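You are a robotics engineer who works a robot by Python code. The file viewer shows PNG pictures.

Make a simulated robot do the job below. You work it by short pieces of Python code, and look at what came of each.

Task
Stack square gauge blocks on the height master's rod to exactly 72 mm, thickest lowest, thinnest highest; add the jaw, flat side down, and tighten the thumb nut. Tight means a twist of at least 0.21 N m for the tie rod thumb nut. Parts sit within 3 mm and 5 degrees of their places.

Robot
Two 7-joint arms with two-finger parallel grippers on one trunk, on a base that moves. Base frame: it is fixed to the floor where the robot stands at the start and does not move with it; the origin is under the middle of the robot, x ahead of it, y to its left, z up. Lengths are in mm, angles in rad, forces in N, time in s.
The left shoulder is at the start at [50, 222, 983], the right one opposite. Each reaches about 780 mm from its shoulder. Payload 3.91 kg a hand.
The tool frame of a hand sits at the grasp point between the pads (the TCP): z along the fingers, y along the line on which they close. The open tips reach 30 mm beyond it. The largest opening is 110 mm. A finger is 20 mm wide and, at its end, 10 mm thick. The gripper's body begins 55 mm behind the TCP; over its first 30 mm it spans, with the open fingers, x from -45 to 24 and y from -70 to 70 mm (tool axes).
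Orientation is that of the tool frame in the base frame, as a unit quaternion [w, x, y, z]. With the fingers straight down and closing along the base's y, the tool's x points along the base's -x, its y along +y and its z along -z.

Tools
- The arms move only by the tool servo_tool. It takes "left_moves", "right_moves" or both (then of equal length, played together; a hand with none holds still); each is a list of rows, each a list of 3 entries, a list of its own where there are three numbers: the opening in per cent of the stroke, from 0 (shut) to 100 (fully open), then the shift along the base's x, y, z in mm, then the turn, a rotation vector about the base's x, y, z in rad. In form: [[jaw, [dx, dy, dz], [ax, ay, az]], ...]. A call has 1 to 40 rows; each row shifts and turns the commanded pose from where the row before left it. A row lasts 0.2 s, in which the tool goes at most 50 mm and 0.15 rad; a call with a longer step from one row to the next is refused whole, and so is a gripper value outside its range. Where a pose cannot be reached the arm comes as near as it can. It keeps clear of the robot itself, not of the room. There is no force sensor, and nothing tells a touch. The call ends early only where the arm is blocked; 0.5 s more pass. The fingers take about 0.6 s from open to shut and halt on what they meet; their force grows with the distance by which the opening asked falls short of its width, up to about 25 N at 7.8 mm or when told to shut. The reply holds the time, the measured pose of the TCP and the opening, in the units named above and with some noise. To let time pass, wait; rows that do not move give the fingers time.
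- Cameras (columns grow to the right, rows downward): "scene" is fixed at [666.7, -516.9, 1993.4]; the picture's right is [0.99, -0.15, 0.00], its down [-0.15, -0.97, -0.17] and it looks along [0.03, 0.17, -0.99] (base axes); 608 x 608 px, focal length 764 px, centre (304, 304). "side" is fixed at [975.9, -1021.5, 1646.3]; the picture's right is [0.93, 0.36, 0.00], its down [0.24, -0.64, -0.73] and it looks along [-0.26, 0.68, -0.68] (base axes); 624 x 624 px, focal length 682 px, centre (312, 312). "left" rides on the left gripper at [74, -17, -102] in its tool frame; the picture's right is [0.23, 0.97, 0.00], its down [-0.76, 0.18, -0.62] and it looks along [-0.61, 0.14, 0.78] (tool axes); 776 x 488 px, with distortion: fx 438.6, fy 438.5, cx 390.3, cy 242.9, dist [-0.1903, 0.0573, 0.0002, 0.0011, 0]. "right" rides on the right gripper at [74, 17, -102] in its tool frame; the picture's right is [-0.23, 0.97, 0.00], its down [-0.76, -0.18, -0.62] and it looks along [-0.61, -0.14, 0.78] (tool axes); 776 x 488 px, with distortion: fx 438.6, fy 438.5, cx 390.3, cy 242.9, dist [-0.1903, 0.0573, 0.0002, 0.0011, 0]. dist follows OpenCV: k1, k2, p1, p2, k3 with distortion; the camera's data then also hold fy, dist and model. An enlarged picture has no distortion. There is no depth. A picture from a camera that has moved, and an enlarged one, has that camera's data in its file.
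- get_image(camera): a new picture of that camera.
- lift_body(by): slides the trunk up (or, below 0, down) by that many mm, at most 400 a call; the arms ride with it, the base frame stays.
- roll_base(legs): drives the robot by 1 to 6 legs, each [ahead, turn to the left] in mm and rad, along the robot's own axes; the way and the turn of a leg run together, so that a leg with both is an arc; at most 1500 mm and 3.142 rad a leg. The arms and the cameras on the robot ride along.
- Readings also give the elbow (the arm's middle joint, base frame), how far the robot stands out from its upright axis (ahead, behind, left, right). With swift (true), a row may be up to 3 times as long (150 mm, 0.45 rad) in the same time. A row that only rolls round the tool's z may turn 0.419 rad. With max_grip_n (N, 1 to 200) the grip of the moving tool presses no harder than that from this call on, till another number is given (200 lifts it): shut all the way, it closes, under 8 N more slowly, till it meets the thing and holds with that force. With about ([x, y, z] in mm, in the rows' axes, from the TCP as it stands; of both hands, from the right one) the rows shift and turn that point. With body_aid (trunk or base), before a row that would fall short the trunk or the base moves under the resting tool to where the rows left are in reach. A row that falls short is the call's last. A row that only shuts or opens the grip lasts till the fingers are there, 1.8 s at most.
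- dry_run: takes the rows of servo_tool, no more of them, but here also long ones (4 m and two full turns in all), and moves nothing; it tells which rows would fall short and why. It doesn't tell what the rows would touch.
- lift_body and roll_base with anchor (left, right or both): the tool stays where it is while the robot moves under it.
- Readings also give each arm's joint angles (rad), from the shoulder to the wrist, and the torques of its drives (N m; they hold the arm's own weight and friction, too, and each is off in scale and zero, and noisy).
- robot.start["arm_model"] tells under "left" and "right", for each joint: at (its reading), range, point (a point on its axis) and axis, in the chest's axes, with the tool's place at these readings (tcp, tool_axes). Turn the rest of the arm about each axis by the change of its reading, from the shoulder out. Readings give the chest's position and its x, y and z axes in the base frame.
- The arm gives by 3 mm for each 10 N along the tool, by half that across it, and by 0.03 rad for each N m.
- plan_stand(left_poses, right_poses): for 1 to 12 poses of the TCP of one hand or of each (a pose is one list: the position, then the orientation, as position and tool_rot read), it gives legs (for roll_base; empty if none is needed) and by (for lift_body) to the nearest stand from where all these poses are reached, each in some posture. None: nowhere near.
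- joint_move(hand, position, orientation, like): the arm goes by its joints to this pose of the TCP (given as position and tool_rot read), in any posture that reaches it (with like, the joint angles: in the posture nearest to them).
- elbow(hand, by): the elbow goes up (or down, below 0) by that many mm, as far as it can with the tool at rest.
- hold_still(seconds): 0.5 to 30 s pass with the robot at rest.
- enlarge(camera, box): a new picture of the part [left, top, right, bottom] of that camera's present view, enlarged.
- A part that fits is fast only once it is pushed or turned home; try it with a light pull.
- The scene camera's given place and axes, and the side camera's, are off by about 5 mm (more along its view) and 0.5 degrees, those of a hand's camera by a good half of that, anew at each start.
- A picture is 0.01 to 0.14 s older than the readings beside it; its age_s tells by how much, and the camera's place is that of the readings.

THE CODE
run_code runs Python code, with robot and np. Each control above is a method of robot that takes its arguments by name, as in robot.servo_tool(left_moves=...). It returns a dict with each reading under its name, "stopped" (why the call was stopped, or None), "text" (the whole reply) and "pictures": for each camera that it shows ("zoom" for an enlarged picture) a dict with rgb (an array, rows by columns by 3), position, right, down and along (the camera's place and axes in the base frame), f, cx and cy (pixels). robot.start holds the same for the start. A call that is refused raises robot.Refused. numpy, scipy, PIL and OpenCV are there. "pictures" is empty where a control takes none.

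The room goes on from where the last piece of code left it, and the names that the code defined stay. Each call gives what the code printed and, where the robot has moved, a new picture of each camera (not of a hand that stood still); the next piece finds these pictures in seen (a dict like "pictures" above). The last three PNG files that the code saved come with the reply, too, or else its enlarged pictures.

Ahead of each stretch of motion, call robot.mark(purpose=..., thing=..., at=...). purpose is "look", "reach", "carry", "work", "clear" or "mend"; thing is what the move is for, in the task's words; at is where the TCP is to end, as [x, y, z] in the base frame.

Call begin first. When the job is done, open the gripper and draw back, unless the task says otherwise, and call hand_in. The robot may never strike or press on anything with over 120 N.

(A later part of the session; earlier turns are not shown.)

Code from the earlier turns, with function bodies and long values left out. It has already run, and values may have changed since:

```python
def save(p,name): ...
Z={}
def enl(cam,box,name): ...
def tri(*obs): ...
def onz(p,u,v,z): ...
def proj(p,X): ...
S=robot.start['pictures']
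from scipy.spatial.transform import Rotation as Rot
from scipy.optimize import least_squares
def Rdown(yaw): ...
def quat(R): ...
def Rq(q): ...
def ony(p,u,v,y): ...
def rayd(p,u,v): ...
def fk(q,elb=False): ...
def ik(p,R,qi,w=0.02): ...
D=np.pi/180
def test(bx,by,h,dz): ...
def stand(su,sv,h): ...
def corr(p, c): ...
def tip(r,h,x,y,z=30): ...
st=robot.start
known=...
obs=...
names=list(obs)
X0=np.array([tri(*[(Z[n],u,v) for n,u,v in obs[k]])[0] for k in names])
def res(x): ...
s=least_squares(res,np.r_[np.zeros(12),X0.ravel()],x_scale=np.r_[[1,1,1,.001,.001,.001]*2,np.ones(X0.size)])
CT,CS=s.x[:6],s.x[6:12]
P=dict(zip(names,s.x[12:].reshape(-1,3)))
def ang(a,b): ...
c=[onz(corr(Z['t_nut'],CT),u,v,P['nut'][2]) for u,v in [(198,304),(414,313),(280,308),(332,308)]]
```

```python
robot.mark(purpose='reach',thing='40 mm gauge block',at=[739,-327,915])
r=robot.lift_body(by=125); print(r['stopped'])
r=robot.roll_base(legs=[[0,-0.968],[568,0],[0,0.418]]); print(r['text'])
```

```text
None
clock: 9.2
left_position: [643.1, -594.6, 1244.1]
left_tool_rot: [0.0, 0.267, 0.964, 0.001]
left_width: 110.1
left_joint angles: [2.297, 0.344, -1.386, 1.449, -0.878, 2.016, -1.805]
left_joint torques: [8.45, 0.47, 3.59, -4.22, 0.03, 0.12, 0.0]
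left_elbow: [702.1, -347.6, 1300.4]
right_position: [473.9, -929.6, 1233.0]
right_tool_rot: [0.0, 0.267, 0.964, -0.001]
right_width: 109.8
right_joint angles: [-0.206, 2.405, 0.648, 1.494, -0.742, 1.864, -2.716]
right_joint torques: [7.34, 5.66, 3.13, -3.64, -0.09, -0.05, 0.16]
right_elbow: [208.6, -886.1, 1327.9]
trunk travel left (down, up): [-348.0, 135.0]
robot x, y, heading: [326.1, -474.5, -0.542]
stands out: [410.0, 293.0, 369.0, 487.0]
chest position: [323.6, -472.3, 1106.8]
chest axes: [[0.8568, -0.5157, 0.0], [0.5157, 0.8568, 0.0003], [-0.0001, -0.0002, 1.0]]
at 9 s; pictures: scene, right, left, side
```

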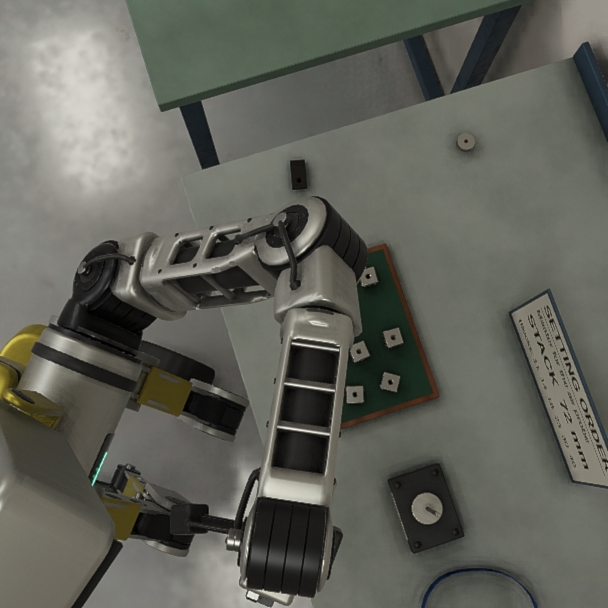

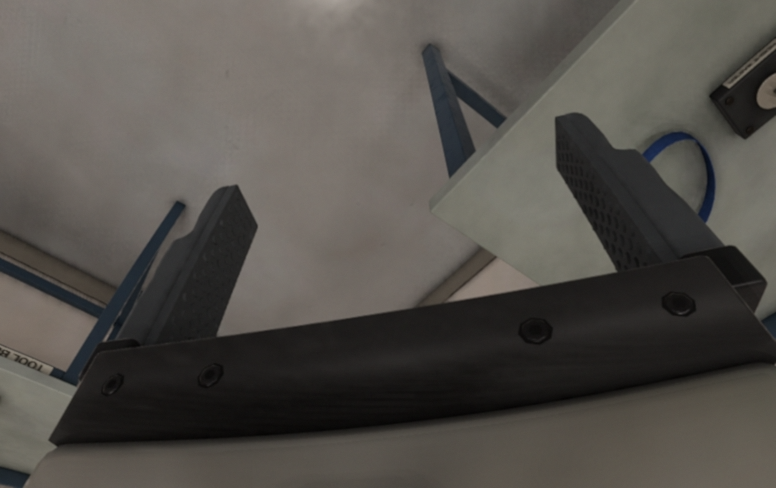

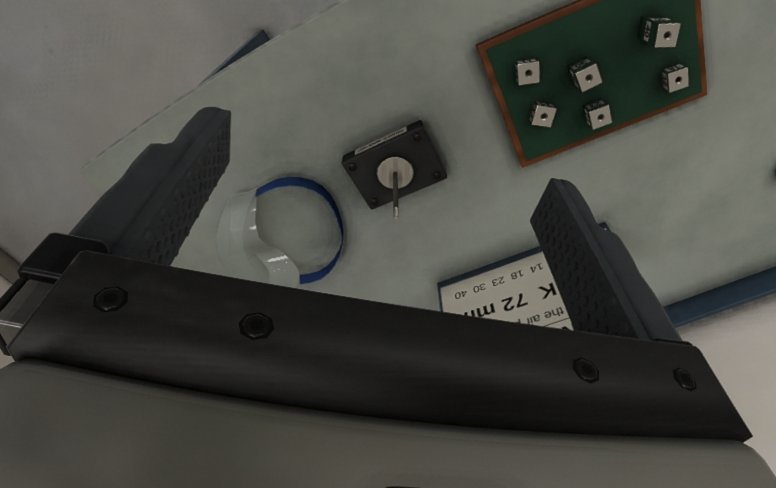

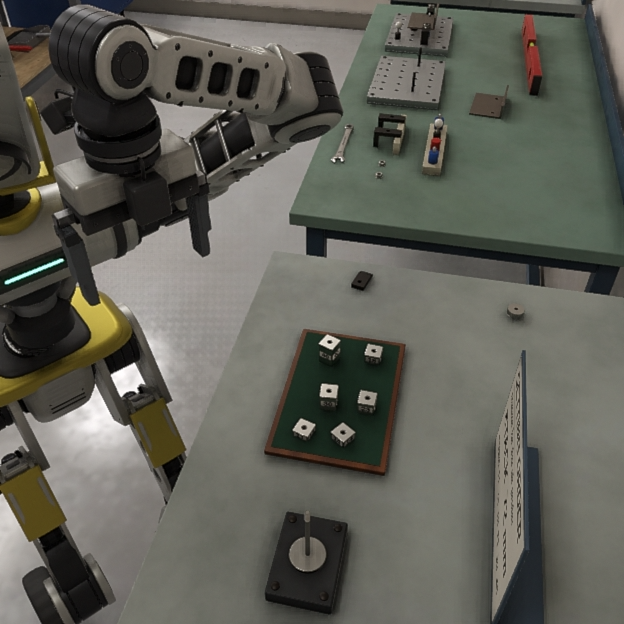

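```python
RD={}
def enl(cam,box,name):
    r=robot.enlarge(camera=cam,box=[int(b) for b in box]); p=r['pictures']['zoom']; Z[name]=p; RD[name]={k:v for k,v in r.items() if k!='pictures'}; save(p,name+'.png'); return p
p=enl('left',[490,5,710,145],'l0_b');print({k:v for k,v in p.items() if k!='rgb'},p['rgb'].shape,RD['l0_b'])
p=enl('left',[320,115,480,225],'l0_rod');print({k:v for k,v in p.items() if k!='rgb'})
p=enl('side',[50,170,230,320],'s1_lf')
for i in range(4):
    r=robot.get_image(camera='left');print(r.get('left_position'),r.get('left_tool_rot'),r['pictures']['left']['position'],np.array(r['pictures']['left']['along'])*1000)
```

```text
{'position': array([ 572.2, -571.9, 1347.9]), 'right': array([ 0.31,  0.95, -0.  ]), 'down': array([ 0.74, -0.24,  0.62]), 'along': array([ 0.59, -0.19, -0.78]), 'f': 1209.8, 'cx': -263.5, 'cy': 762.6, 'age_s': 0.014} (487, 776, 3) {'stopped': None, 'text': '2.76 times; it has an f, cx and cy of its own', '2.76 times; it has an f, cx and cy of its own': ''}
{'position': array([ 572.2, -571.9, 1347.9]), 'right': array([ 0.31,  0.95, -0.  ]), 'down': array([ 0.74, -0.24,  0.62]), 'along': array([ 0.59, -0.19, -0.78]), 'f': 1890.5, 'cx': 345.1, 'cy': 564.7, 'age_s': 0.014}
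None None [ 572.2 -571.9 1347.9] [ 593.2 -192.6 -781.7]
None None [ 572.2 -571.9 1347.9] [ 593.2 -192.6 -781.7]
None None [ 572.2 -571.9 1347.9] [ 593.2 -192.6 -781.7]
None None [ 572.2 -571.9 1347.9] [ 593.2 -192.6 -781.7]
at 9 s; pictures: l0_b.png, l0_rod.png, s1_lf.png
```

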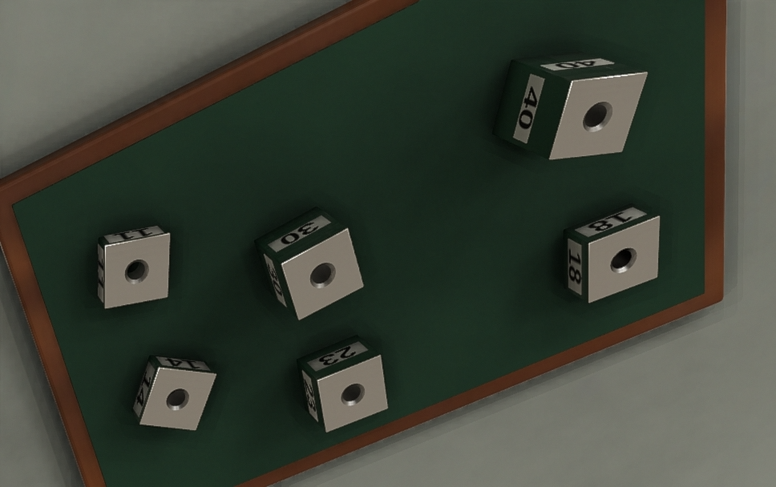

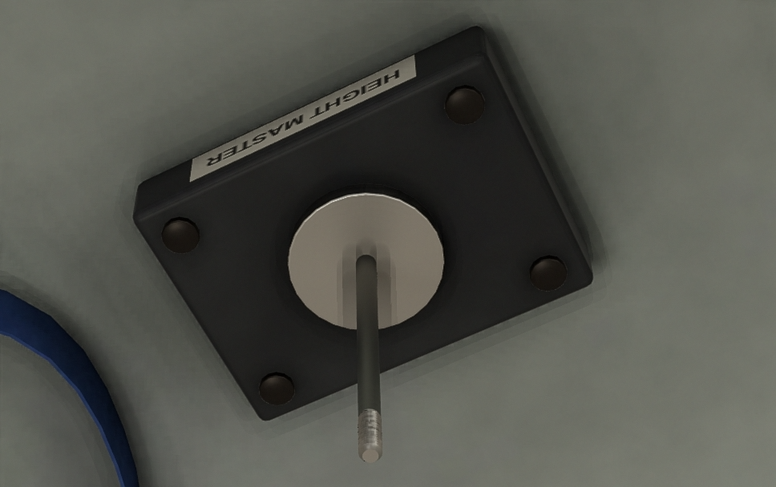

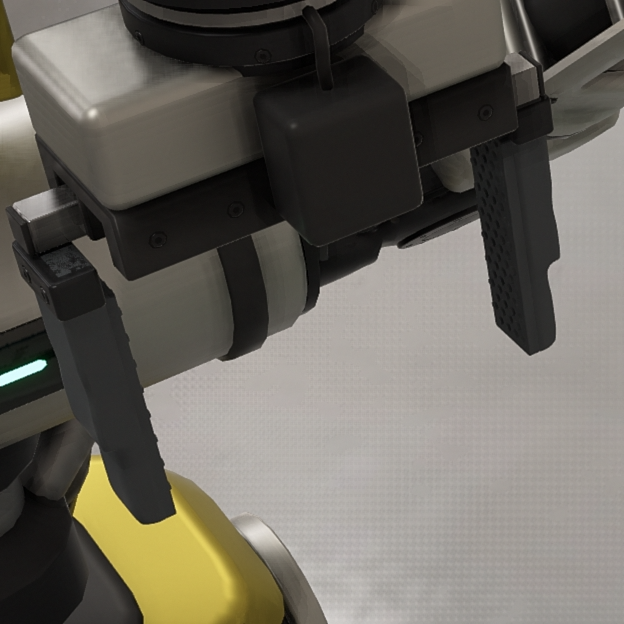

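```python
r0=r_last=None
p=enl('left',[160,85,290,185],'l0_f1')
p=enl('left',[490,160,620,250],'l0_f2')
L0={'left_position':[643.1,-594.6,1244.1],'left_tool_rot':[0.0,0.267,0.964,0.001]}
for n in['l0_f1','l0_f2','s1_lf']:
    print(n,[proj(Z[n] if n[0]=='l' else corr(Z[n],CS),tip(L0,'left',x,y)) for y in(-55,55) for x in(-9.5,9.5)])
for nm,pp,rr in[('start',S['left'],robot.start),('now',Z['l0_f1'],L0)]:
    R=Rq(rr['left_tool_rot']);print(R.T@(pp['position']-np.array(rr['left_position'])),np.round(R.T@np.array([pp['right'],pp['down'],pp['along']]).T*1000,1).T.tolist())
```

```text
l0_f1 [array([445.7 , 387.61]), array([445.78, 158.78]), array([1746.16,  646.53]), array([1844.54,  460.08])]
l0_f2 [array([-1320.44,    31.59]), array([-1320.34,  -238.59]), array([215.02, 337.3 ]), array([331.18, 117.16])]
s1_lf [array([179.64, 515.28]), array([149.07, 478.68]), array([530.59, 357.36]), array([496.67, 325.85])]
[  72.93  -17.25 -101.9 ] [[225.5, 974.3, 1.6], [-761.1, 177.2, -624.1], [-608.3, 139.4, 781.4]]
[  72.53  -16.81 -103.79] [[225.9, 974.2, 3.0], [-761.0, 178.3, -623.8], [-608.2, 138.5, 781.6]]
at 9 s; pictures: l0_f1.png, l0_f2.png
```

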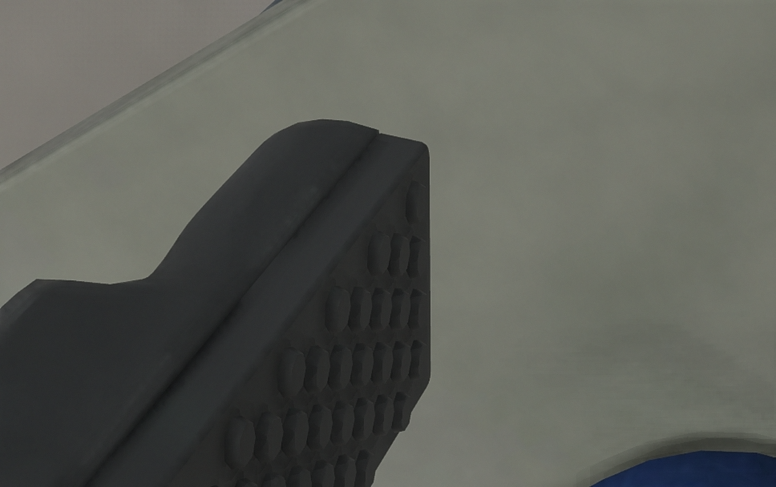

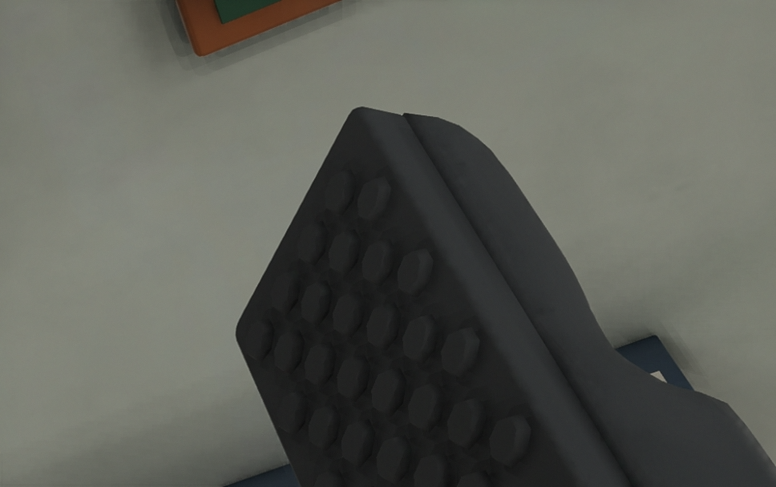

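```python
a=np.array([-0.6082,0.1392,0.7815]);a/=np.linalg.norm(a);rr=np.array([a[1],-a[0],0]);rr/=np.linalg.norm(rr)
MR=np.array([rr,np.cross(a,rr),a]).T; MP=np.array([73.5,-17,-102.4]); print(np.round(MR.T*1000,1))
def tool(p):
    A=np.array([p['right'],p['down'],p['along']],float).T;U,_,Vt=np.linalg.svd(A);A=U@Vt
    R=A@MR.T;return np.array(p['position'])-R@MP,R
def tp(n,x,y,z=30):
    t,R=tool(Z[n]);return t+R@[x,y,z]
known=[k+(4,) for k in known if len(k)==4]
known+=[('l0_f1',tp('l0_f1',-9.7,-55.7),430,387,4),('l0_f1',tp('l0_f1',9.7,-55.7),429,141,4),('l0_f2',tp('l0_f1',-9.7,55.7),234,336,4),('l0_f2',tp('l0_f1',9.7,55.7),356,103,4),
('s1_lf',tp('l0_f1',-9.7,-55.7),177,514,3),('s1_lf',tp('l0_f1',-9.7,55.7),531,355,3),('s1_lf',tp('l0_f1',9.7,55.7),495,322,3)]
for k,uv in {'40':(598,115),'18':(623,259),'30':(322,274),'23':(353,394),'11':(137,270),'14':(177,399)}.items(): obs[k].append(('l0_b',)+uv)
obs['rt'].append(('l0_rod',371,455));obs['rb'].append(('l0_rod',366,261))
CH=np.zeros(6)
def ba(verbose=True):
    global CT,CS,CH,P
    names=list(obs)
    X0=np.array([P[k] if k in P else tri(*[(Z[o[0]],o[1],o[2]) for o in obs[k]])[0] for k in names])
    lab=[]
    def res(x):
        C={'t':x[:6],'s':x[6:12],'l':x[12:18]};X=dict(zip(names,x[18:].reshape(-1,3)));r=[];lab.clear();cc={}
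        def cam(n):
            if n not in cc: cc[n]=corr(Z[n],C[n[0]])
            return cc[n]
        for k,c in C.items():
            m=0.6 if k=='l' else 1
            r+=list(c[:3]/[3*m,3*m,6*m])+list(c[3:]/0.006/m)
        for n,Pk,u,v,sg in known: r+=list((proj(cam(n),Pk)-[u,v])/sg);lab.append((n,'known',sg))
        for k in names:
            for o in obs[k]:
                n,u,v=o[:3];sg=o[3] if len(o)>3 else (1 if k not in('k1','jawb','jawc','jaw','nut') else 3)
                r+=list((proj(cam(n),X[k])-[u,v])/sg);lab.append((n,k,sg))
        fl=np.array([X[k][2]-float(k) for k in['40','18','23','30','14','11']]);r+=list((fl-fl.mean())/0.2)
        r+=list((X['rt']-X['rb'])[:2]/0.2)
        r+=[(X['jawb'][2]-X['corner'][2])/1,(X['jawc'][2]-X['corner'][2])/1]
        return np.array(r)
    s=least_squares(res,np.r_[CT,CS,CH,X0.ravel()],x_scale=np.r_[[1,1,1,.001,.001,.001]*3,np.ones(X0.size)])
    CT,CS,CH=s.x[:6],s.x[6:12],s.x[12:18];P=dict(zip(names,s.x[18:].reshape(-1,3)))
    sd=np.sqrt(np.diag(np.linalg.inv(s.jac.T@s.jac)))
    print('cost',round(s.cost,1));
    for c in(CT,CS,CH):print(c[:3],c[3:]/D)
    print('sd CH',sd[12:15],sd[15:18]/D)
    for i,k in enumerate(names):print(k,P[k],sd[18+3*i:21+3*i])
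    if verbose:
        e=s.fun[18:18+2*len(lab)].reshape(-1,2)
        print([(l[0],l[1],np.round(x*l[2],1).tolist()) for l,x in zip(lab,e) if np.abs(x).max()>1.5])
ba()
def here():
    return tool(robot.get_image(camera='left')['pictures']['left'])
def yawof(R): return np.arctan2(-R[1,0],-R[0,0])/D
def path(pts,R1,jaw,start=None,step=40,rstep=0.12,n=None,rfrac=1.0,blend=25):
    """smooth rows through way points (corners rounded), turning to R1 and going to the jaw value on the way"""
    p0,R0=start if start is not None else here()
    W=[np.array(p0,float)]+[np.array(p,float) for p in pts];Q=[W[0]]
    for i in range(1,len(W)-1):
        a,b=W[i-1]-W[i],W[i+1]-W[i];la,lb=np.linalg.norm(a),np.linalg.norm(b)
        A=W[i]+a/la*min(blend,la/2);B=W[i]+b/lb*min(blend,lb/2)
        Q+=[(1-t)**2*A+2*t*(1-t)*W[i]+t*t*B for t in np.linspace(0,1,8)]
    Q=np.array(Q+[W[-1]]);sl=np.r_[0,np.cumsum(np.linalg.norm(np.diff(Q,axis=0),axis=1)+1e-9)]
    rv=Rot.from_matrix(R1@R0.T).as_rotvec() if R1 is not None else np.zeros(3)
    if n is None:n=int(max(2,np.ceil(1.5*sl[-1]/step),np.ceil(1.5*np.linalg.norm(rv)/rstep/rfrac)))
    t=np.linspace(0,1,n+1);sm=lambda t:3*t*t-2*t**3
    X=np.array([np.interp(sm(t)*sl[-1],sl,Q[:,k]) for k in range(3)]).T;f=sm(np.clip(t/rfrac,0,1))
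    J=np.full(n,float(jaw)) if np.isscalar(jaw) else np.interp(t[1:],[0,0.7,1],[jaw[0],jaw[1],jaw[1]])
    return [[float(J[i]),(X[i+1]-X[i]).tolist(),(rv*(f[i+1]-f[i])).tolist()] for i in range(n)]
rows=path([[P['40'][0],P['40'][1],1040],[P['40'][0],P['40'][1],965]],Rdown(-11.8*D),(100,48),blend=60)
print(len(rows),robot.dry_run(left_moves=rows)['text'])
```

```text
[[ 223.1  974.8    0. ]
 [-761.8  174.4 -623.9]
 [-608.2  139.2  781.5]]
cost 19.2
[  1.21  -1.62 -14.79] [0.11 0.22 0.43]
[1.85 1.26 5.02] [ 0.35 -0.07  0.04]
[-1.01  1.63  1.52] [-0.07  0.18  0.1 ]
sd CH [0.34 0.33 0.38] [0.11 0.1  0.06]
40 [ 740.29 -327.22  902.87] [0.71 0.86 1.31]
18 [ 803.73 -300.29  880.84] [0.85 0.96 1.33]
23 [ 823.97 -398.06  885.83] [0.9  0.78 1.33]
30 [ 769.71 -411.13  892.84] [0.78 0.72 1.32]
14 [ 809.19 -461.83  876.92] [0.89 0.69 1.33]
11 [ 754.75 -471.37  873.87] [0.78 0.64 1.33]
rt [ 828.84 -648.25  973.17] [0.93 0.62 1.09]
rb [ 828.8  -648.24  879.41] [0.97 0.66 1.46]
nut [ 995.42 -108.11  866.09] [1.34 1.69 1.9 ]
jaw [ 725.96 -128.08  861.15] [0.75 1.5  1.75]
jawb [ 713.41 -138.82  851.95] [0.74 1.47 1.74]
jawc [ 737.01 -140.56  852.01] [0.77 1.47 1.74]
corner [543.78 -89.22 851.91] [0.89 1.63 1.79]
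k1 [ 170.52 -166.82  409.72] [ 5.04  4.7  10.91]
[('t_rf', 'known', [0.5, 7.3]), ('t_rf', 'known', [-3.0, -7.9])]
16 every row is in reach
at 9 s; pictures: scene, side
```

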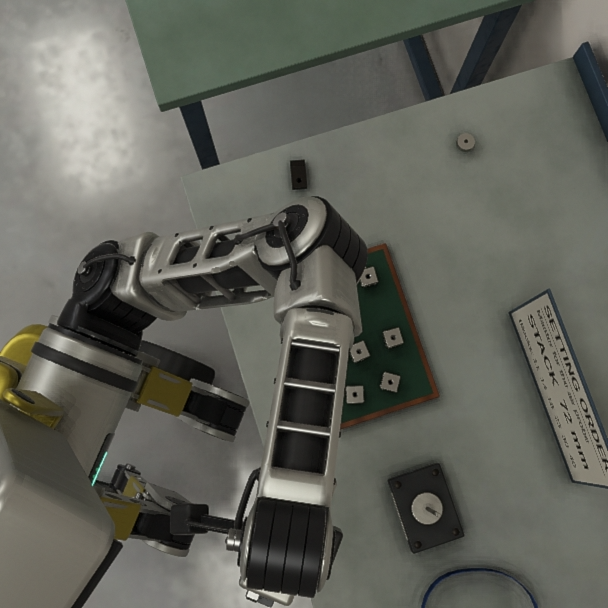

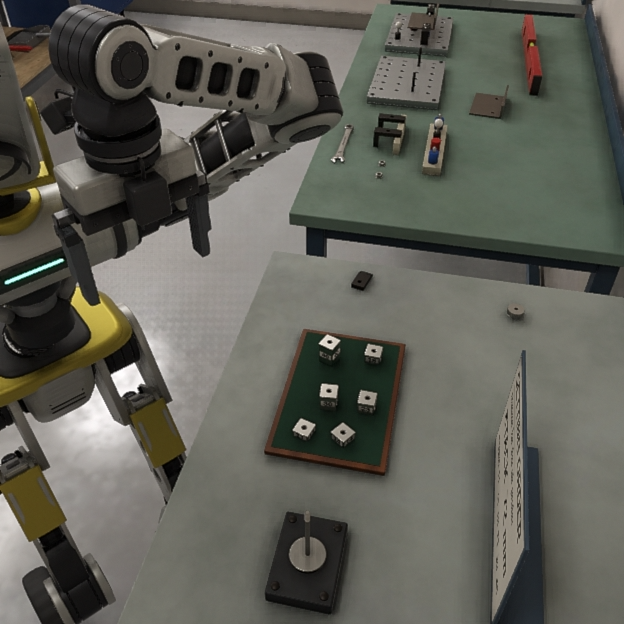

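```python
LOG=[]
def go(rows,**kw):
    global last
    r=robot.servo_tool(left_moves=rows,**kw);last=r
    p=r['pictures']['left'] if 'left' in r['pictures'] else robot.get_image(camera='left')['pictures']['left']
    t,R=tool(p);LOG.append((r['left_position'],r['left_tool_rot'],t,R))
    print('stopped',r['stopped'],'t',r['clock'],'read',r['left_position'],'cam',t,'yaw %.2f'%yawof(R),'tilt',R[:2,2]/D,'w',r['left_width'],'q',r['left_joint angles'],'tq',r['left_joint torques'],'chest',r['chest position'])
    return r
robot.mark(purpose='reach',thing='40 mm gauge block',at=[740,-327,915])
rows=path([[P['40'][0],P['40'][1],1030],[P['40'][0],P['40'][1],955]],Rdown(-11.8*D),(100,48),blend=60)
r=go(rows)
def boxat(cam,X,w,hgt=None):
    p=robot.get_image(camera=cam)['pictures'][cam];p=corr(p,{'left':CH,'side':CS,'scene':CT}[cam])
    d=np.array(X,float)-p['position'];x,y=d@p['right']/(d@p['along']),d@p['down']/(d@p['along'])
    if 'dist' in p:
        k=p['dist'];r2=x*x+y*y;s=1+k[0]*r2+k[1]*r2*r2;x*=s;y*=s
    u,v=p['cx']+p['f']*x,p['cy']+p['f']*y;H,W=p['rgb'].shape[:2];h=w*H/W
    u=np.clip(u,w/2,W-w/2);v=np.clip(v,h/2,H-h/2)
    return [u-w/2,v-h/2,u+w/2,v+h/2]
def look(cam,X,w,name): return enl(cam,boxat(cam,X,w),name)
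def pj(n,X): return proj(corr(Z[n],{'l':CH,'s':CS,'t':CT}[n[0]]),X)
look('left',P['40']+[0,0,-10],220,'l1_40');look('left',P['18'],200,'l1_18');look('side',P['40']+[0,0,15],104,'s2_40')
print(pj('l1_40',P['40']),pj('l1_18',P['18']))
```

```text
stopped None t 12.7 read [738.4, -324.9, 953.7] cam [ 738.16 -324.64  951.71] yaw -12.05 tilt [-0.15  0.21] w 53.0 q [2.061, 1.613, -1.894, 2.356, -1.464, 1.707, -2.059] tq [3.62, -3.34, 4.27, -0.99, 0.05, 0.02, -0.06] chest [323.7, -472.0, 1106.7]
[391.58 294.04] [385.3  245.73]
at 13 s; pictures: scene, left, side, l1_40.png, l1_18.png, s2_40.png
```

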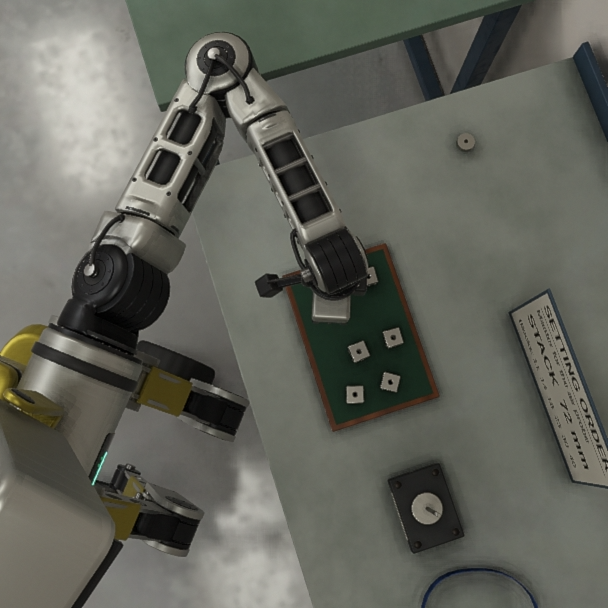

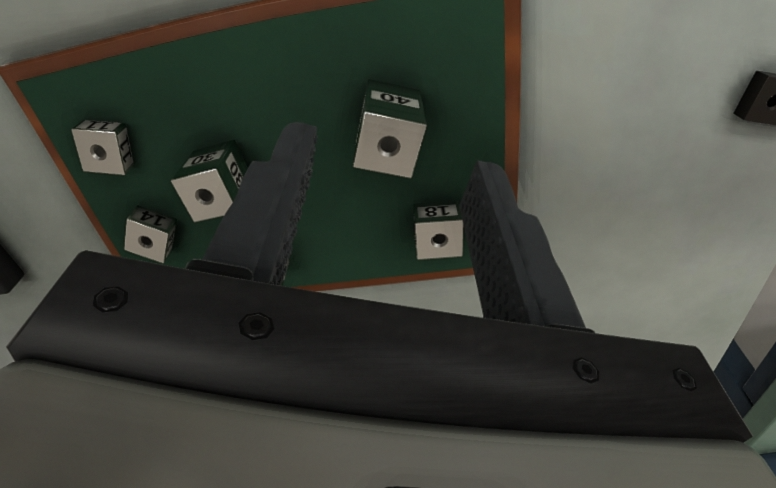

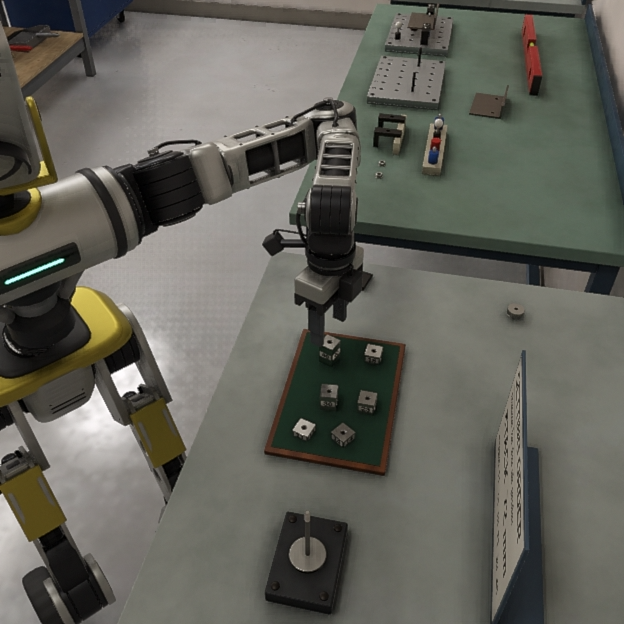

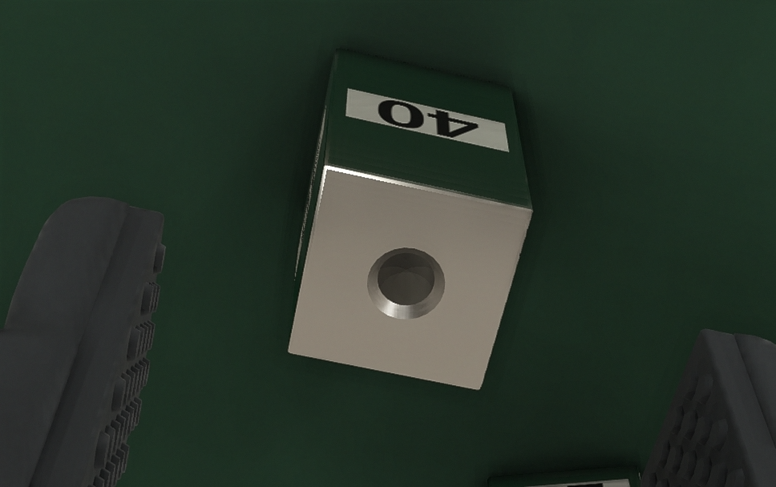

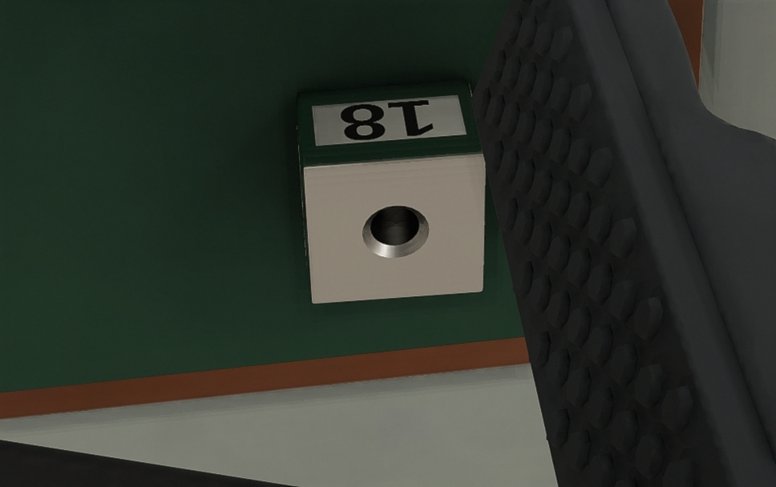

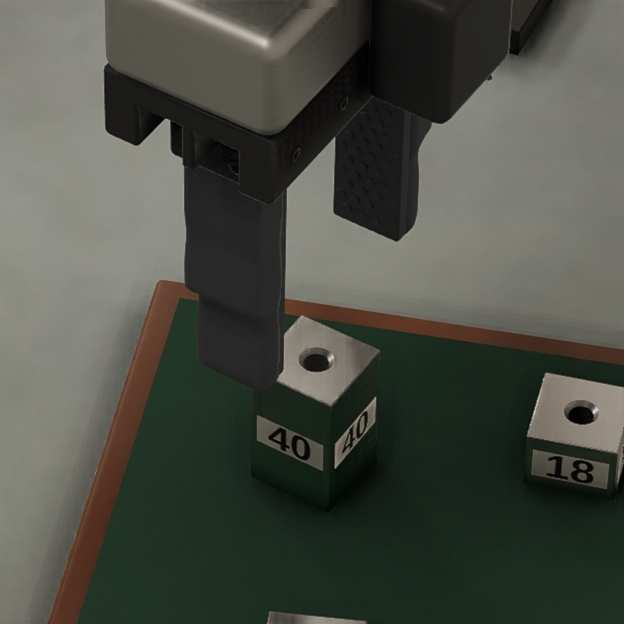

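```python
A=[]
for i in range(5):
    r=robot.hold_still(seconds=0.5);p=robot.get_image(camera='left')['pictures']['left'];t,R=tool(p)
    print(r['left_position'],r['left_tool_rot'],t,round(yawof(R),2),R[:2,2]/D,r['left_joint angles'],r['left_joint torques'][-1],r['left_width'])
look('left',P['40']+[0,0,-10],220,'l1b_40');print(pj('l1b_40',P['40']))
look('left',(P['14']+P['11'])/2,220,'l1_14');print(pj('l1_14',P['14']),pj('l1_14',P['11']),pj('l1_14',P['30']))
```

```text
[738.3, -325.0, 954.2] [-0.001, 0.108, 0.994, 0.001] [ 738.13 -324.74  952.16] -12.06 [-0.11  0.16] [2.063, 1.613, -1.892, 2.358, -1.464, 1.707, -2.059] -0.01 53.0
[736.9, -326.3, 953.3] [-0.001, 0.108, 0.994, 0.001] [ 738.14 -324.75  952.27] -12.05 [-0.1   0.15] [2.063, 1.613, -1.892, 2.356, -1.464, 1.707, -2.059] 0.0 53.0
[736.9, -326.3, 953.3] [-0.001, 0.108, 0.994, 0.001] [ 738.14 -324.74  952.27] -12.05 [-0.1   0.16] [2.063, 1.613, -1.892, 2.356, -1.464, 1.707, -2.059] -0.01 53.0
[736.9, -326.3, 953.3] [-0.001, 0.108, 0.994, 0.001] [ 738.14 -324.84  952.26] -12.06 [-0.11  0.16] [2.063, 1.613, -1.892, 2.356, -1.464, 1.707, -2.059] 0.03 53.0
[736.9, -326.3, 953.3] [-0.001, 0.108, 0.994, 0.001] [ 738.14 -324.84  952.27] -12.06 [-0.1   0.16] [2.063, 1.613, -1.892, 2.356, -1.464, 1.707, -2.059] 0.0 53.0
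[390.37 293.58]
[504.   383.79] [330.06 107.52] [690.8  253.74]
at 15 s; pictures: scene, side, l1b_40.png, l1_14.png
```

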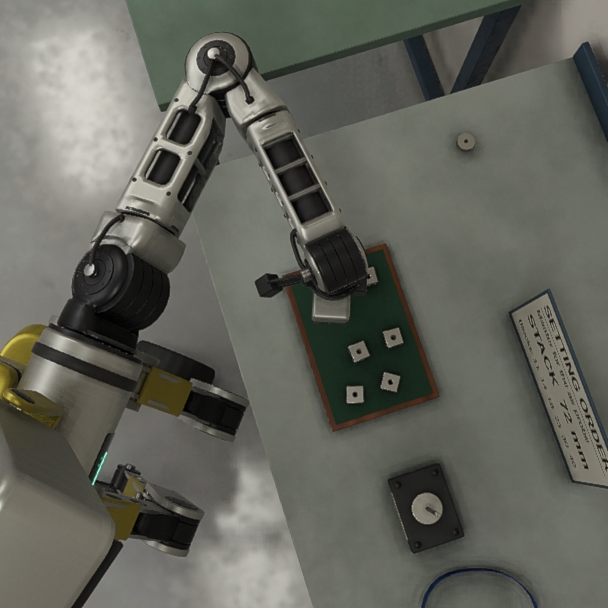

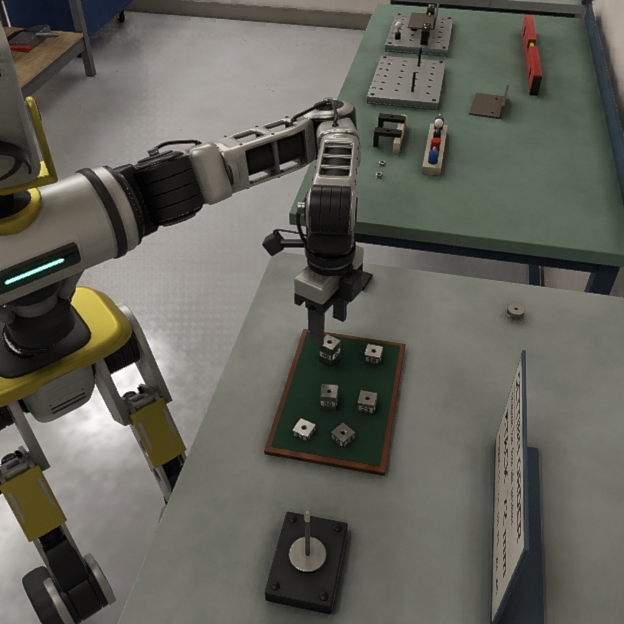

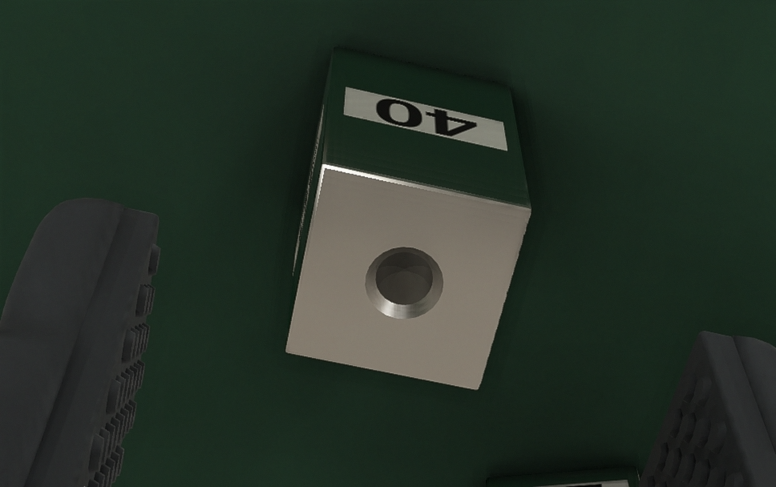

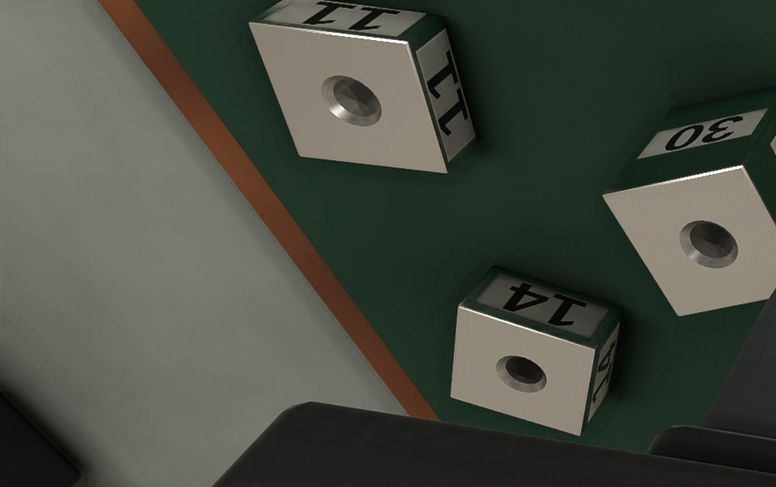

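```python
obs['40']+=[('l1b_40',404,282,1.5),('s2_40',317,359)];obs['18']+=[('l1_18',395.5,231,1.5),('s2_40',582,412)]
obs['14']+=[('l1_14',521.5,373,1.5)];obs['11']+=[('l1_14',351.5,100,1.5)];obs['30']+=[('l1_14',709,243.5,1.5)]
known+=[('s2_40',tp('l1_40',-9.7,27.2),398,242,3),('s2_40',tp('l1_40',9.7,27.2),333,212,3),('l1_40',tp('l1_40',9.7,-27.2),166,212,4),('l1_40',tp('l1_40',9.7,27.2),702,329,4)]
ba()
def cam(n): return corr(Z[n],{'l':CH,'s':CS,'t':CT}[n[0]])
def quad(n,cs,z):
    c=[onz(cam(n),u,v,z) for u,v in cs];print(n,[np.round(ang(c[i],c[(i+1)%4]),1).tolist() for i in range(4)],np.mean(c,0))
quad('l1b_40',[(322,165),(531,208),(479,390),(285,352)],P['40'][2])
quad('l1_18',[(303,165),(486,152),(483,292),(311,304)],P['18'][2])
quad('l1_14',[(458,305),(596,347),(582,436),(450,397)],P['14'][2])
print(ang(onz(cam('l1b_40'),365,282,P['40'][2]),onz(cam('l1b_40'),443,283,P['40'][2])))
```

```text
cost 27.3
[  2.01  -1.32 -18.28] [0.16 0.18 0.42]
[3.91 0.74 0.23] [ 0.23 -0.14  0.12]
[-0.77  2.03  1.42] [0.05 0.1  0.04]
sd CH [0.19 0.21 0.31] [0.06 0.05 0.05]
40 [ 740.79 -325.63  898.82] [0.25 0.19 0.4 ]
18 [ 804.6  -298.54  876.6 ] [0.31 0.22 0.41]
23 [ 825.01 -397.03  881.7 ] [0.35 0.29 0.43]
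30 [ 770.39 -410.12  888.72] [0.3  0.24 0.4 ]
14 [ 810.09 -461.2   872.73] [0.35 0.29 0.4 ]
11 [ 755.3  -470.88  869.77] [0.31 0.28 0.4 ]
rt [ 829.92 -648.97  970.23] [0.43 0.34 0.56]
rb [ 829.86 -648.99  875.38] [0.44 0.35 0.7 ]
nut [ 997.83 -104.63  860.87] [0.57 0.83 1.08]
jaw [ 726.22 -125.02  856.41] [0.42 0.74 1.01]
jawb [ 713.56 -135.84  847.16] [0.41 0.7  0.95]
jawc [ 737.34 -137.59  847.21] [0.41 0.7  0.94]
corner [542.63 -85.89 847.13] [0.7  0.96 1.04]
k1 [ 165.56 -163.74  400.34] [ 4.88  4.49 10.5 ]
[('t_rf', 'known', [5.2, 9.8]), ('t_rf', 'known', [1.3, -7.0]), ('s_legs', 'k1', [4.7, -0.4])]
l1b_40 [[78.7, 23.7], [-11.6, 23.8], [-101.8, 23.9], [168.0, 23.6]] [ 740.9  -325.66  898.82]
l1_18 [[95.7, 23.9], [5.8, 24.0], [-84.1, 24.0], [-174.4, 24.1]] [ 804.32 -298.55  876.6 ]
l1_14 [[67.1, 23.9], [-23.6, 24.2], [-113.7, 24.3], [155.6, 23.9]] [ 809.91 -460.88  872.73]
(np.float64(89.93278184431323), np.float64(9.031080026325299))
at 15 s; pictures: none, as the robot has not moved
```

```python
robot.mark(purpose='reach',thing='40 mm gauge block',at=[740.9,-325.7,910.8])
rows=path([[740.85,-325.65,925],[740.85,-325.65,910.8]],Rdown(-11.7*D),48,n=5,rfrac=0.7)
rows+=[[48,[0,0,0],[0,0,0]],[0,[0,0,0],[0,0,0]]]
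r=go(rows)
look('left',P['40']+[0,0,-10],260,'l2_40');look('side',P['40']+[0,0,0],104,'s3_40')
print(pj('l2_40',P['40']))
```

```text
stopped None t 17.2 read [741.6, -325.7, 912.6] cam [ 742.27 -326.    912.36] yaw -11.57 tilt [-0.02 -0.45] w 23.8 q [1.957, 1.623, -1.96, 2.358, -1.585, 1.576, -2.068] tq [2.78, -2.61, 3.96, -1.14, -0.05, 0.01, -0.03] chest [323.7, -472.0, 1106.7]
[388.38 298.65]
at 17 s; pictures: scene, left, side, l2_40.png, s3_40.png
```

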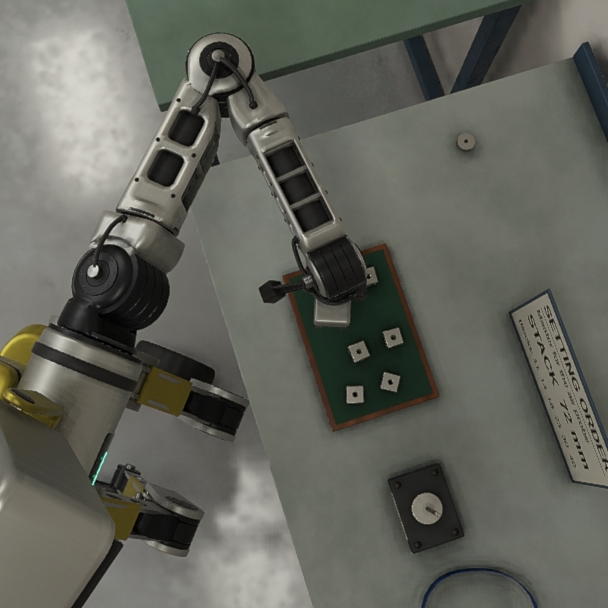

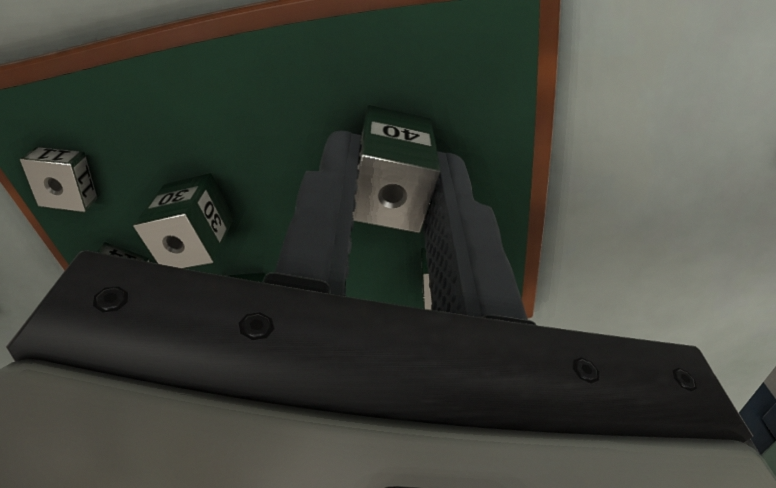

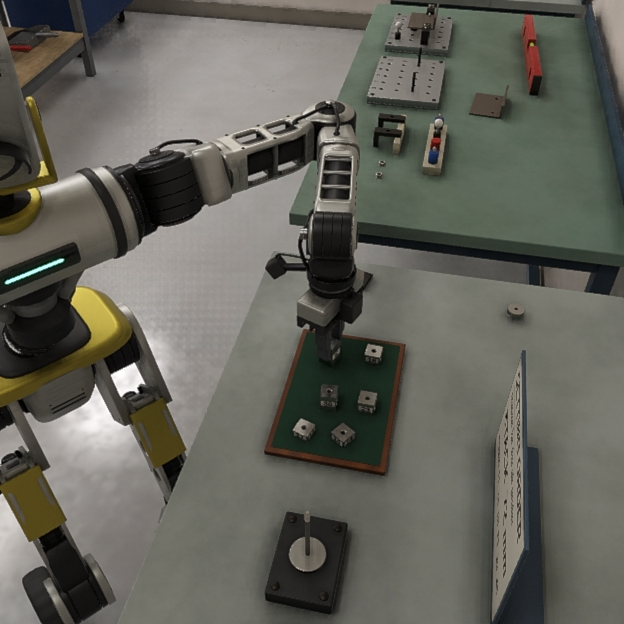

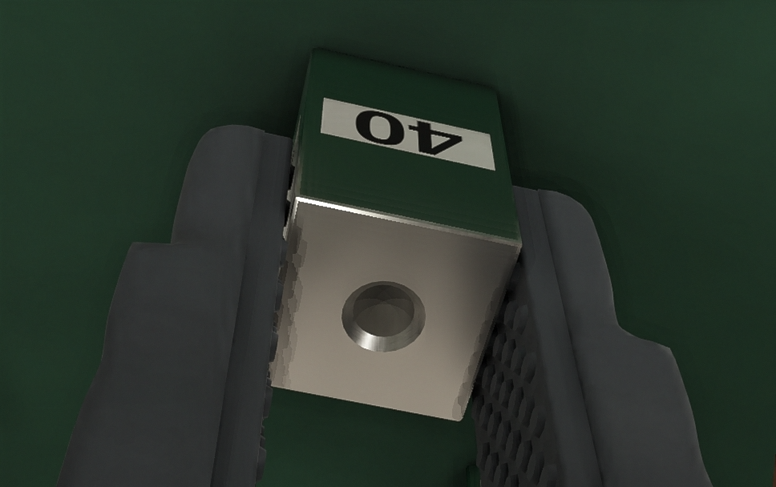

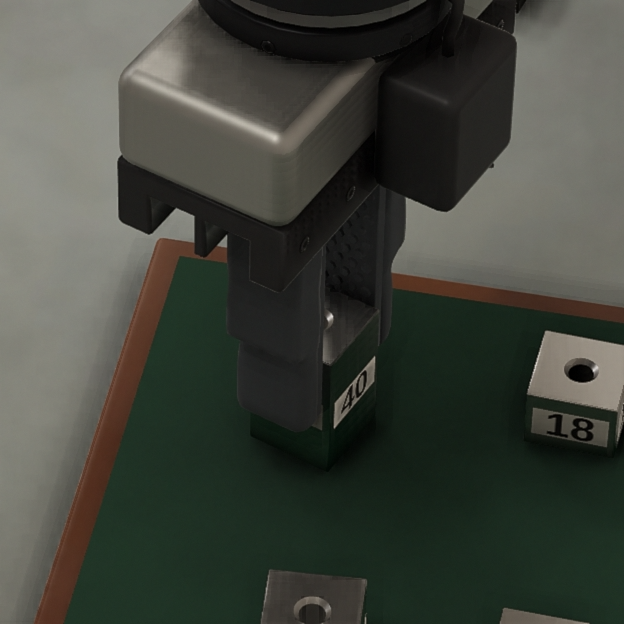

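```python
look('left',(P['30']+P['11'])/2,240,'l2_30');print(pj('l2_30',P['30']),pj('l2_30',P['11']))
print(pj('s3_40',P['40']),pj('s3_40',P['18']),pj('s3_40',P['30']))
print(tool(Z['l2_40'])[0],tool(Z['l2_30'])[0],Z['l2_40']['age_s'])
print(onz(cam('l2_40'),383.5,316,P['40'][2]))
quad('l2_40',[(295,197),(522,245),(463,422),(266,384)],P['40'][2])
```

```text
[585.5  338.55] [195.41 170.35]
[316.18 317.41] [581.29 369.82] [312.24 611.3 ]
[ 742.27 -326.    912.36] [ 742.27 -326.    912.36] 0.039
[ 743.01 -326.1   898.82]
l2_40 [[78.3, 24.1], [-11.2, 23.8], [-101.9, 23.2], [171.1, 23.7]] [ 743.14 -325.76  898.82]
at 17 s; pictures: l2_30.png
```

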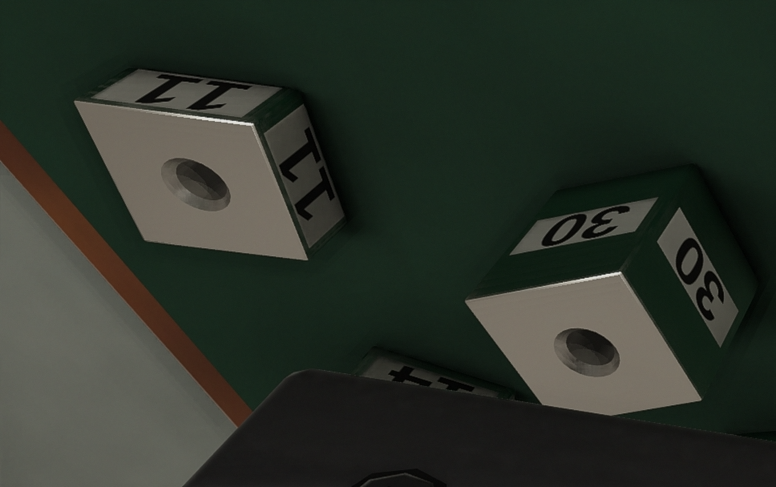

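```python
import re
def stopof(n): return re.match(r'l(\d+)',n).group(1)
DS={}   # per stop: shift (base) and turn (base) about the TCP
def hcam(p,ch,ds):
    t,R=tool(p);q=corr(p,ch);Q=Rot.from_rotvec(ds[3:]).as_matrix()
    q['position']=t+ds[:3]+Q@(q['position']-t)
    for k in('right','down','along'):q[k]=Q@q[k]
    return q
def htool(n,ds=None):
    ds=DS.get(stopof(n),np.zeros(6)) if ds is None else ds
    t,R=tool(Z[n]);return t+ds[:3],Rot.from_rotvec(ds[3:]).as_matrix()@R
def cam(n):
    if n[0]=='l':return hcam(Z[n],CH,DS.get(stopof(n),np.zeros(6)))
    return corr(Z[n],CS if n[0]=='s' else CT)
def pj(n,X): return proj(cam(n),X)
known=[k for k in known if k[0] in('s_rf','s_lf','t_rf')]
known=[k[:4]+(6,) for k in known]
# points fixed in the tool: (picture, hand picture of that stop, tool xyz, u, v, sigma)
tk=[('l0_f1','l0_f1',(-9.7,-55.7,30),430,387,4),('l0_f1','l0_f1',(9.7,-55.7,30),429,141,4),('l0_f2','l0_f1',(-9.7,55.7,30),234,336,4),('l0_f2','l0_f1',(9.7,55.7,30),356,103,4),
('s1_lf','l0_f1',(-9.7,-55.7,30),177,514,3),('s1_lf','l0_f1',(-9.7,55.7,30),531,355,3),('s1_lf','l0_f1',(9.7,55.7,30),495,322,3),
('s2_40','l1_40',(-9.7,27.2,30),398,242,3),('s2_40','l1_40',(9.7,27.2,30),333,212,3),('l1_40','l1_40',(9.7,-27.2,30),166,212,4),('l1_40','l1_40',(9.7,27.2,30),702,329,4)]
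obs['30']+=[('l2_30',587,352,1.5)];obs['11']+=[('l2_30',196,184,1.5)];obs['40']+=[('l2_40',383.5,316,3)]
extra=[]   # functions of (X) giving more residuals
def ba(show=None,verbose=True):
    global CT,CS,CH,P
    names=list(obs)
    stops=sorted({stopof(o[0]) for k in names for o in obs[k] if o[0][0]=='l'}|{stopof(t[1]) for t in tk},key=int)
    X0=np.array([P[k] if k in P else tri(*[(cam(o[0]),o[1],o[2]) for o in obs[k]])[0] for k in names])
    lab=[];ns=len(stops);o0=18+6*ns
    def res(x):
        C={'t':x[:6],'s':x[6:12],'l':x[12:18]};ds=dict(zip(stops,x[18:o0].reshape(-1,6)));X=dict(zip(names,x[o0:].reshape(-1,3)));r=[];lab.clear();cc={}
        def cm(n):
            if n not in cc: cc[n]=hcam(Z[n],C['l'],ds[stopof(n)]) if n[0]=='l' else corr(Z[n],C[n[0]])
            return cc[n]
        for k,c in C.items():
            m=0.6 if k=='l' else 1
            r+=list(c[:3]/[3*m,3*m,8*m])+list(c[3:]/0.006/m)
        for k in stops:r+=list(ds[k][:3]/0.9)+list(ds[k][3:]/0.004)
        for n,Pk,u,v,sg in known: r+=list((proj(cm(n),Pk)-[u,v])/sg);lab.append((n,'known',sg))
        for n,h,xyz,u,v,sg in tk:
            t,R=htool(h,ds[stopof(h)]);r+=list((proj(cm(n),t+R@xyz)-[u,v])/sg);lab.append((n,'tool',sg))
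        for k in names:
            for o in obs[k]:
                n,u,v=o[:3];sg=o[3] if len(o)>3 else (1 if k not in('k1','jawb','jawc','jaw','nut') else 3)
                r+=list((proj(cm(n),X[k])-[u,v])/sg);lab.append((n,k,sg))
        fl=np.array([X[k][2]-float(k) for k in['40','18','23','30','14','11']]);r+=list((fl-fl.mean())/0.1)
        r+=list((X['rt']-X['rb'])[:2]/0.1)
        r+=[(X['jawb'][2]-X['corner'][2])/1,(X['jawc'][2]-X['corner'][2])/1]
        for f in extra:r+=list(f(X))
        return np.array(r)
    s=least_squares(res,np.r_[CT,CS,CH,np.ravel([DS.get(k,np.zeros(6)) for k in stops]),X0.ravel()],x_scale=np.r_[[1,1,1,.001,.001,.001]*(3+ns),np.ones(X0.size)],max_nfev=15)
    CT,CS,CH=s.x[:6],s.x[6:12],s.x[12:18];P.update(dict(zip(names,s.x[o0:].reshape(-1,3))));DS.update(dict(zip(stops,s.x[18:o0].reshape(-1,6))))
    sd=np.sqrt(np.diag(np.linalg.inv(s.jac.T@s.jac)))
    print('cost',round(s.cost,1),'CH',CH[:3],CH[3:]/D,'CS',CS[:3],CS[3:]/D)
    for i,k in enumerate(stops):print('stop',k,DS[k][:3],DS[k][3:]/D,'sd',sd[18+6*i:21+6*i],sd[21+6*i:24+6*i]/D)
    for i,k in enumerate(names):
        if show is None or k in show:print(k,P[k],sd[o0+3*i:o0+3+3*i])
    e=s.fun[o0:o0+2*len(lab)].reshape(-1,2)
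    print([(l[0],l[1],np.round(x*l[2],1).tolist()) for l,x in zip(lab,e) if np.abs(x).max()>1.5])
# bolt heads and platen of the height master as landmarks
obs['b1']=[('t_rod',109,151,2),('s_rod',222,123,2),('l0_rod',465,105,2)]
obs['b2']=[('t_rod',337,75,2),('s_rod',458,170,2),('l0_rod',548,273,2)]
obs['b3']=[('t_rod',462,436,2),('s_rod',385,524,2),('l0_rod',277,389,2)]
obs['b4']=[('t_rod',231,515,2),('s_rod',131,470,2),('l0_rod',181,236,2)]
extra.append(lambda X:[(X[b][2]-X['b1'][2])/0.1 for b in('b2','b3','b4')])
ba()
print(LOG[-1][:2]);print(htool('l2_40'))
```

```text
cost 19.9 CH [-0.73  1.61  1.38] [-0.1   0.07  0.04] CS [3.13 1.05 1.04] [ 0.27 -0.08  0.  ]
stop 0 [ 0.   -0.03 -0.57] [ 0.14 -0.04  0.02] sd [0.66 0.69 0.66] [0.13 0.15 0.12]
stop 1 [ 0.49 -0.07  0.97] [ 0.03 -0.1  -0.05] sd [0.55 0.56 0.62] [0.15 0.18 0.13]
stop 2 [-0.89  0.1   0.14] [ 0.01 -0.01 -0.1 ] sd [0.6  0.57 0.68] [0.18 0.22 0.17]
40 [ 741.34 -325.77  900.02] [0.59 0.56 0.78]
18 [ 805.1  -298.69  877.99] [0.69 0.63 0.79]
23 [ 825.46 -397.    882.99] [0.73 0.62 0.79]
30 [ 770.93 -410.06  889.98] [0.65 0.56 0.78]
14 [ 810.6  -461.14  874.01] [0.72 0.62 0.79]
11 [ 755.86 -470.8   871.01] [0.65 0.59 0.79]
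rt [ 830.38 -648.58  970.83] [0.8  0.76 0.85]
rb [ 830.39 -648.57  876.37] [0.81 0.76 1.02]
nut [ 997.84 -105.28  863.16] [1.09 1.19 1.39]
jaw [ 726.76 -125.46  857.95] [0.71 1.06 1.3 ]
jawb [ 714.13 -136.25  848.65] [0.69 1.02 1.26]
jawc [ 737.88 -137.99  848.73] [0.71 1.02 1.26]
corner [543.49 -86.47 848.59] [0.87 1.24 1.34]
k1 [ 167.4  -163.96  401.51] [ 4.95  4.58 10.73]
b1 [ 794.91 -609.41  872.88] [0.81 0.76 1.03]
b2 [ 852.08 -600.7   872.88] [0.88 0.79 1.03]
b3 [ 865.51 -687.42  872.88] [0.94 0.9  1.04]
b4 [ 808.32 -696.29  872.89] [0.88 0.87 1.03]
[('t_rf', 'known', [2.9, 10.6])]
([741.6, -325.7, 912.6], [0.001, 0.101, 0.995, -0.003])
(array([ 741.38, -325.89,  912.49]), array([[-0.98,  0.2 , -0.  ],
       [ 0.2 ,  0.98, -0.01],
       [-0.  , -0.01, -1.  ]]))
at 17 s; pictures: none, as the robot has not moved
```

```python
print('tilt at stop 0',tool(Z['l0_b'])[1][:2,2]/D, yawof(tool(Z['l0_b'])[1]))
robot.mark(purpose='carry',thing='40 mm gauge block',at=[830.4,-648.6,929])
t,R=htool('l2_40')
rows=path([[t[0],t[1],1030],[830.4,-648.6,1056]],Rdown(8.8*D),0,start=(t,Rdown(yawof(R)*D)),blend=70)
print(len(rows),robot.dry_run(left_moves=rows)['text'])
r=go(rows)
robot.hold_still(seconds=0.5)
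look('left',[830,-648.6,925],300,'l3_rod');look('left',[830,-648.6,1020],220,'l3_blk');look('side',[830,-648.6,995],104,'s4_rod')
print(tool(Z['l3_rod']),[(k,pj('l3_rod',P[k])) for k in('rt','rb','b1','b2','b3','b4')],pj('s4_rod',P['rt']))
```

```text
tilt at stop 0 [-0.03 -0.05] -30.801500541606945
17 every row is in reach
stopped None t 21.1 read [828.2, -649.7, 1055.2] cam [ 830.79 -649.7  1055.93] yaw 9.20 tilt [0.26 0.04] w 23.8 q [1.96, 0.349, -1.747, 1.19, -1.223, 1.67, -1.618] tq [13.69, -0.04, 4.84, -2.81, -0.02, 0.0, -0.06] chest [323.8, -472.1, 1106.4]
(array([ 830.91, -649.64, 1056.03]), array([[-0.99, -0.16,  0.  ],
       [-0.16,  0.99,  0.  ],
       [-0.  , -0.  , -1.  ]])) [('rt', array([389.32, 294.27])), ('rb', array([386.46, 154.74])), ('b1', array([584.1 ,  74.26])), ('b2', array([512.36, 292.73])), ('b3', array([206.27, 220.82])), ('b4', array([236.75, -19.88]))] [320.08 385.67]
at 22 s; pictures: scene, left, side, l3_rod.png, l3_blk.png, s4_rod.png
```

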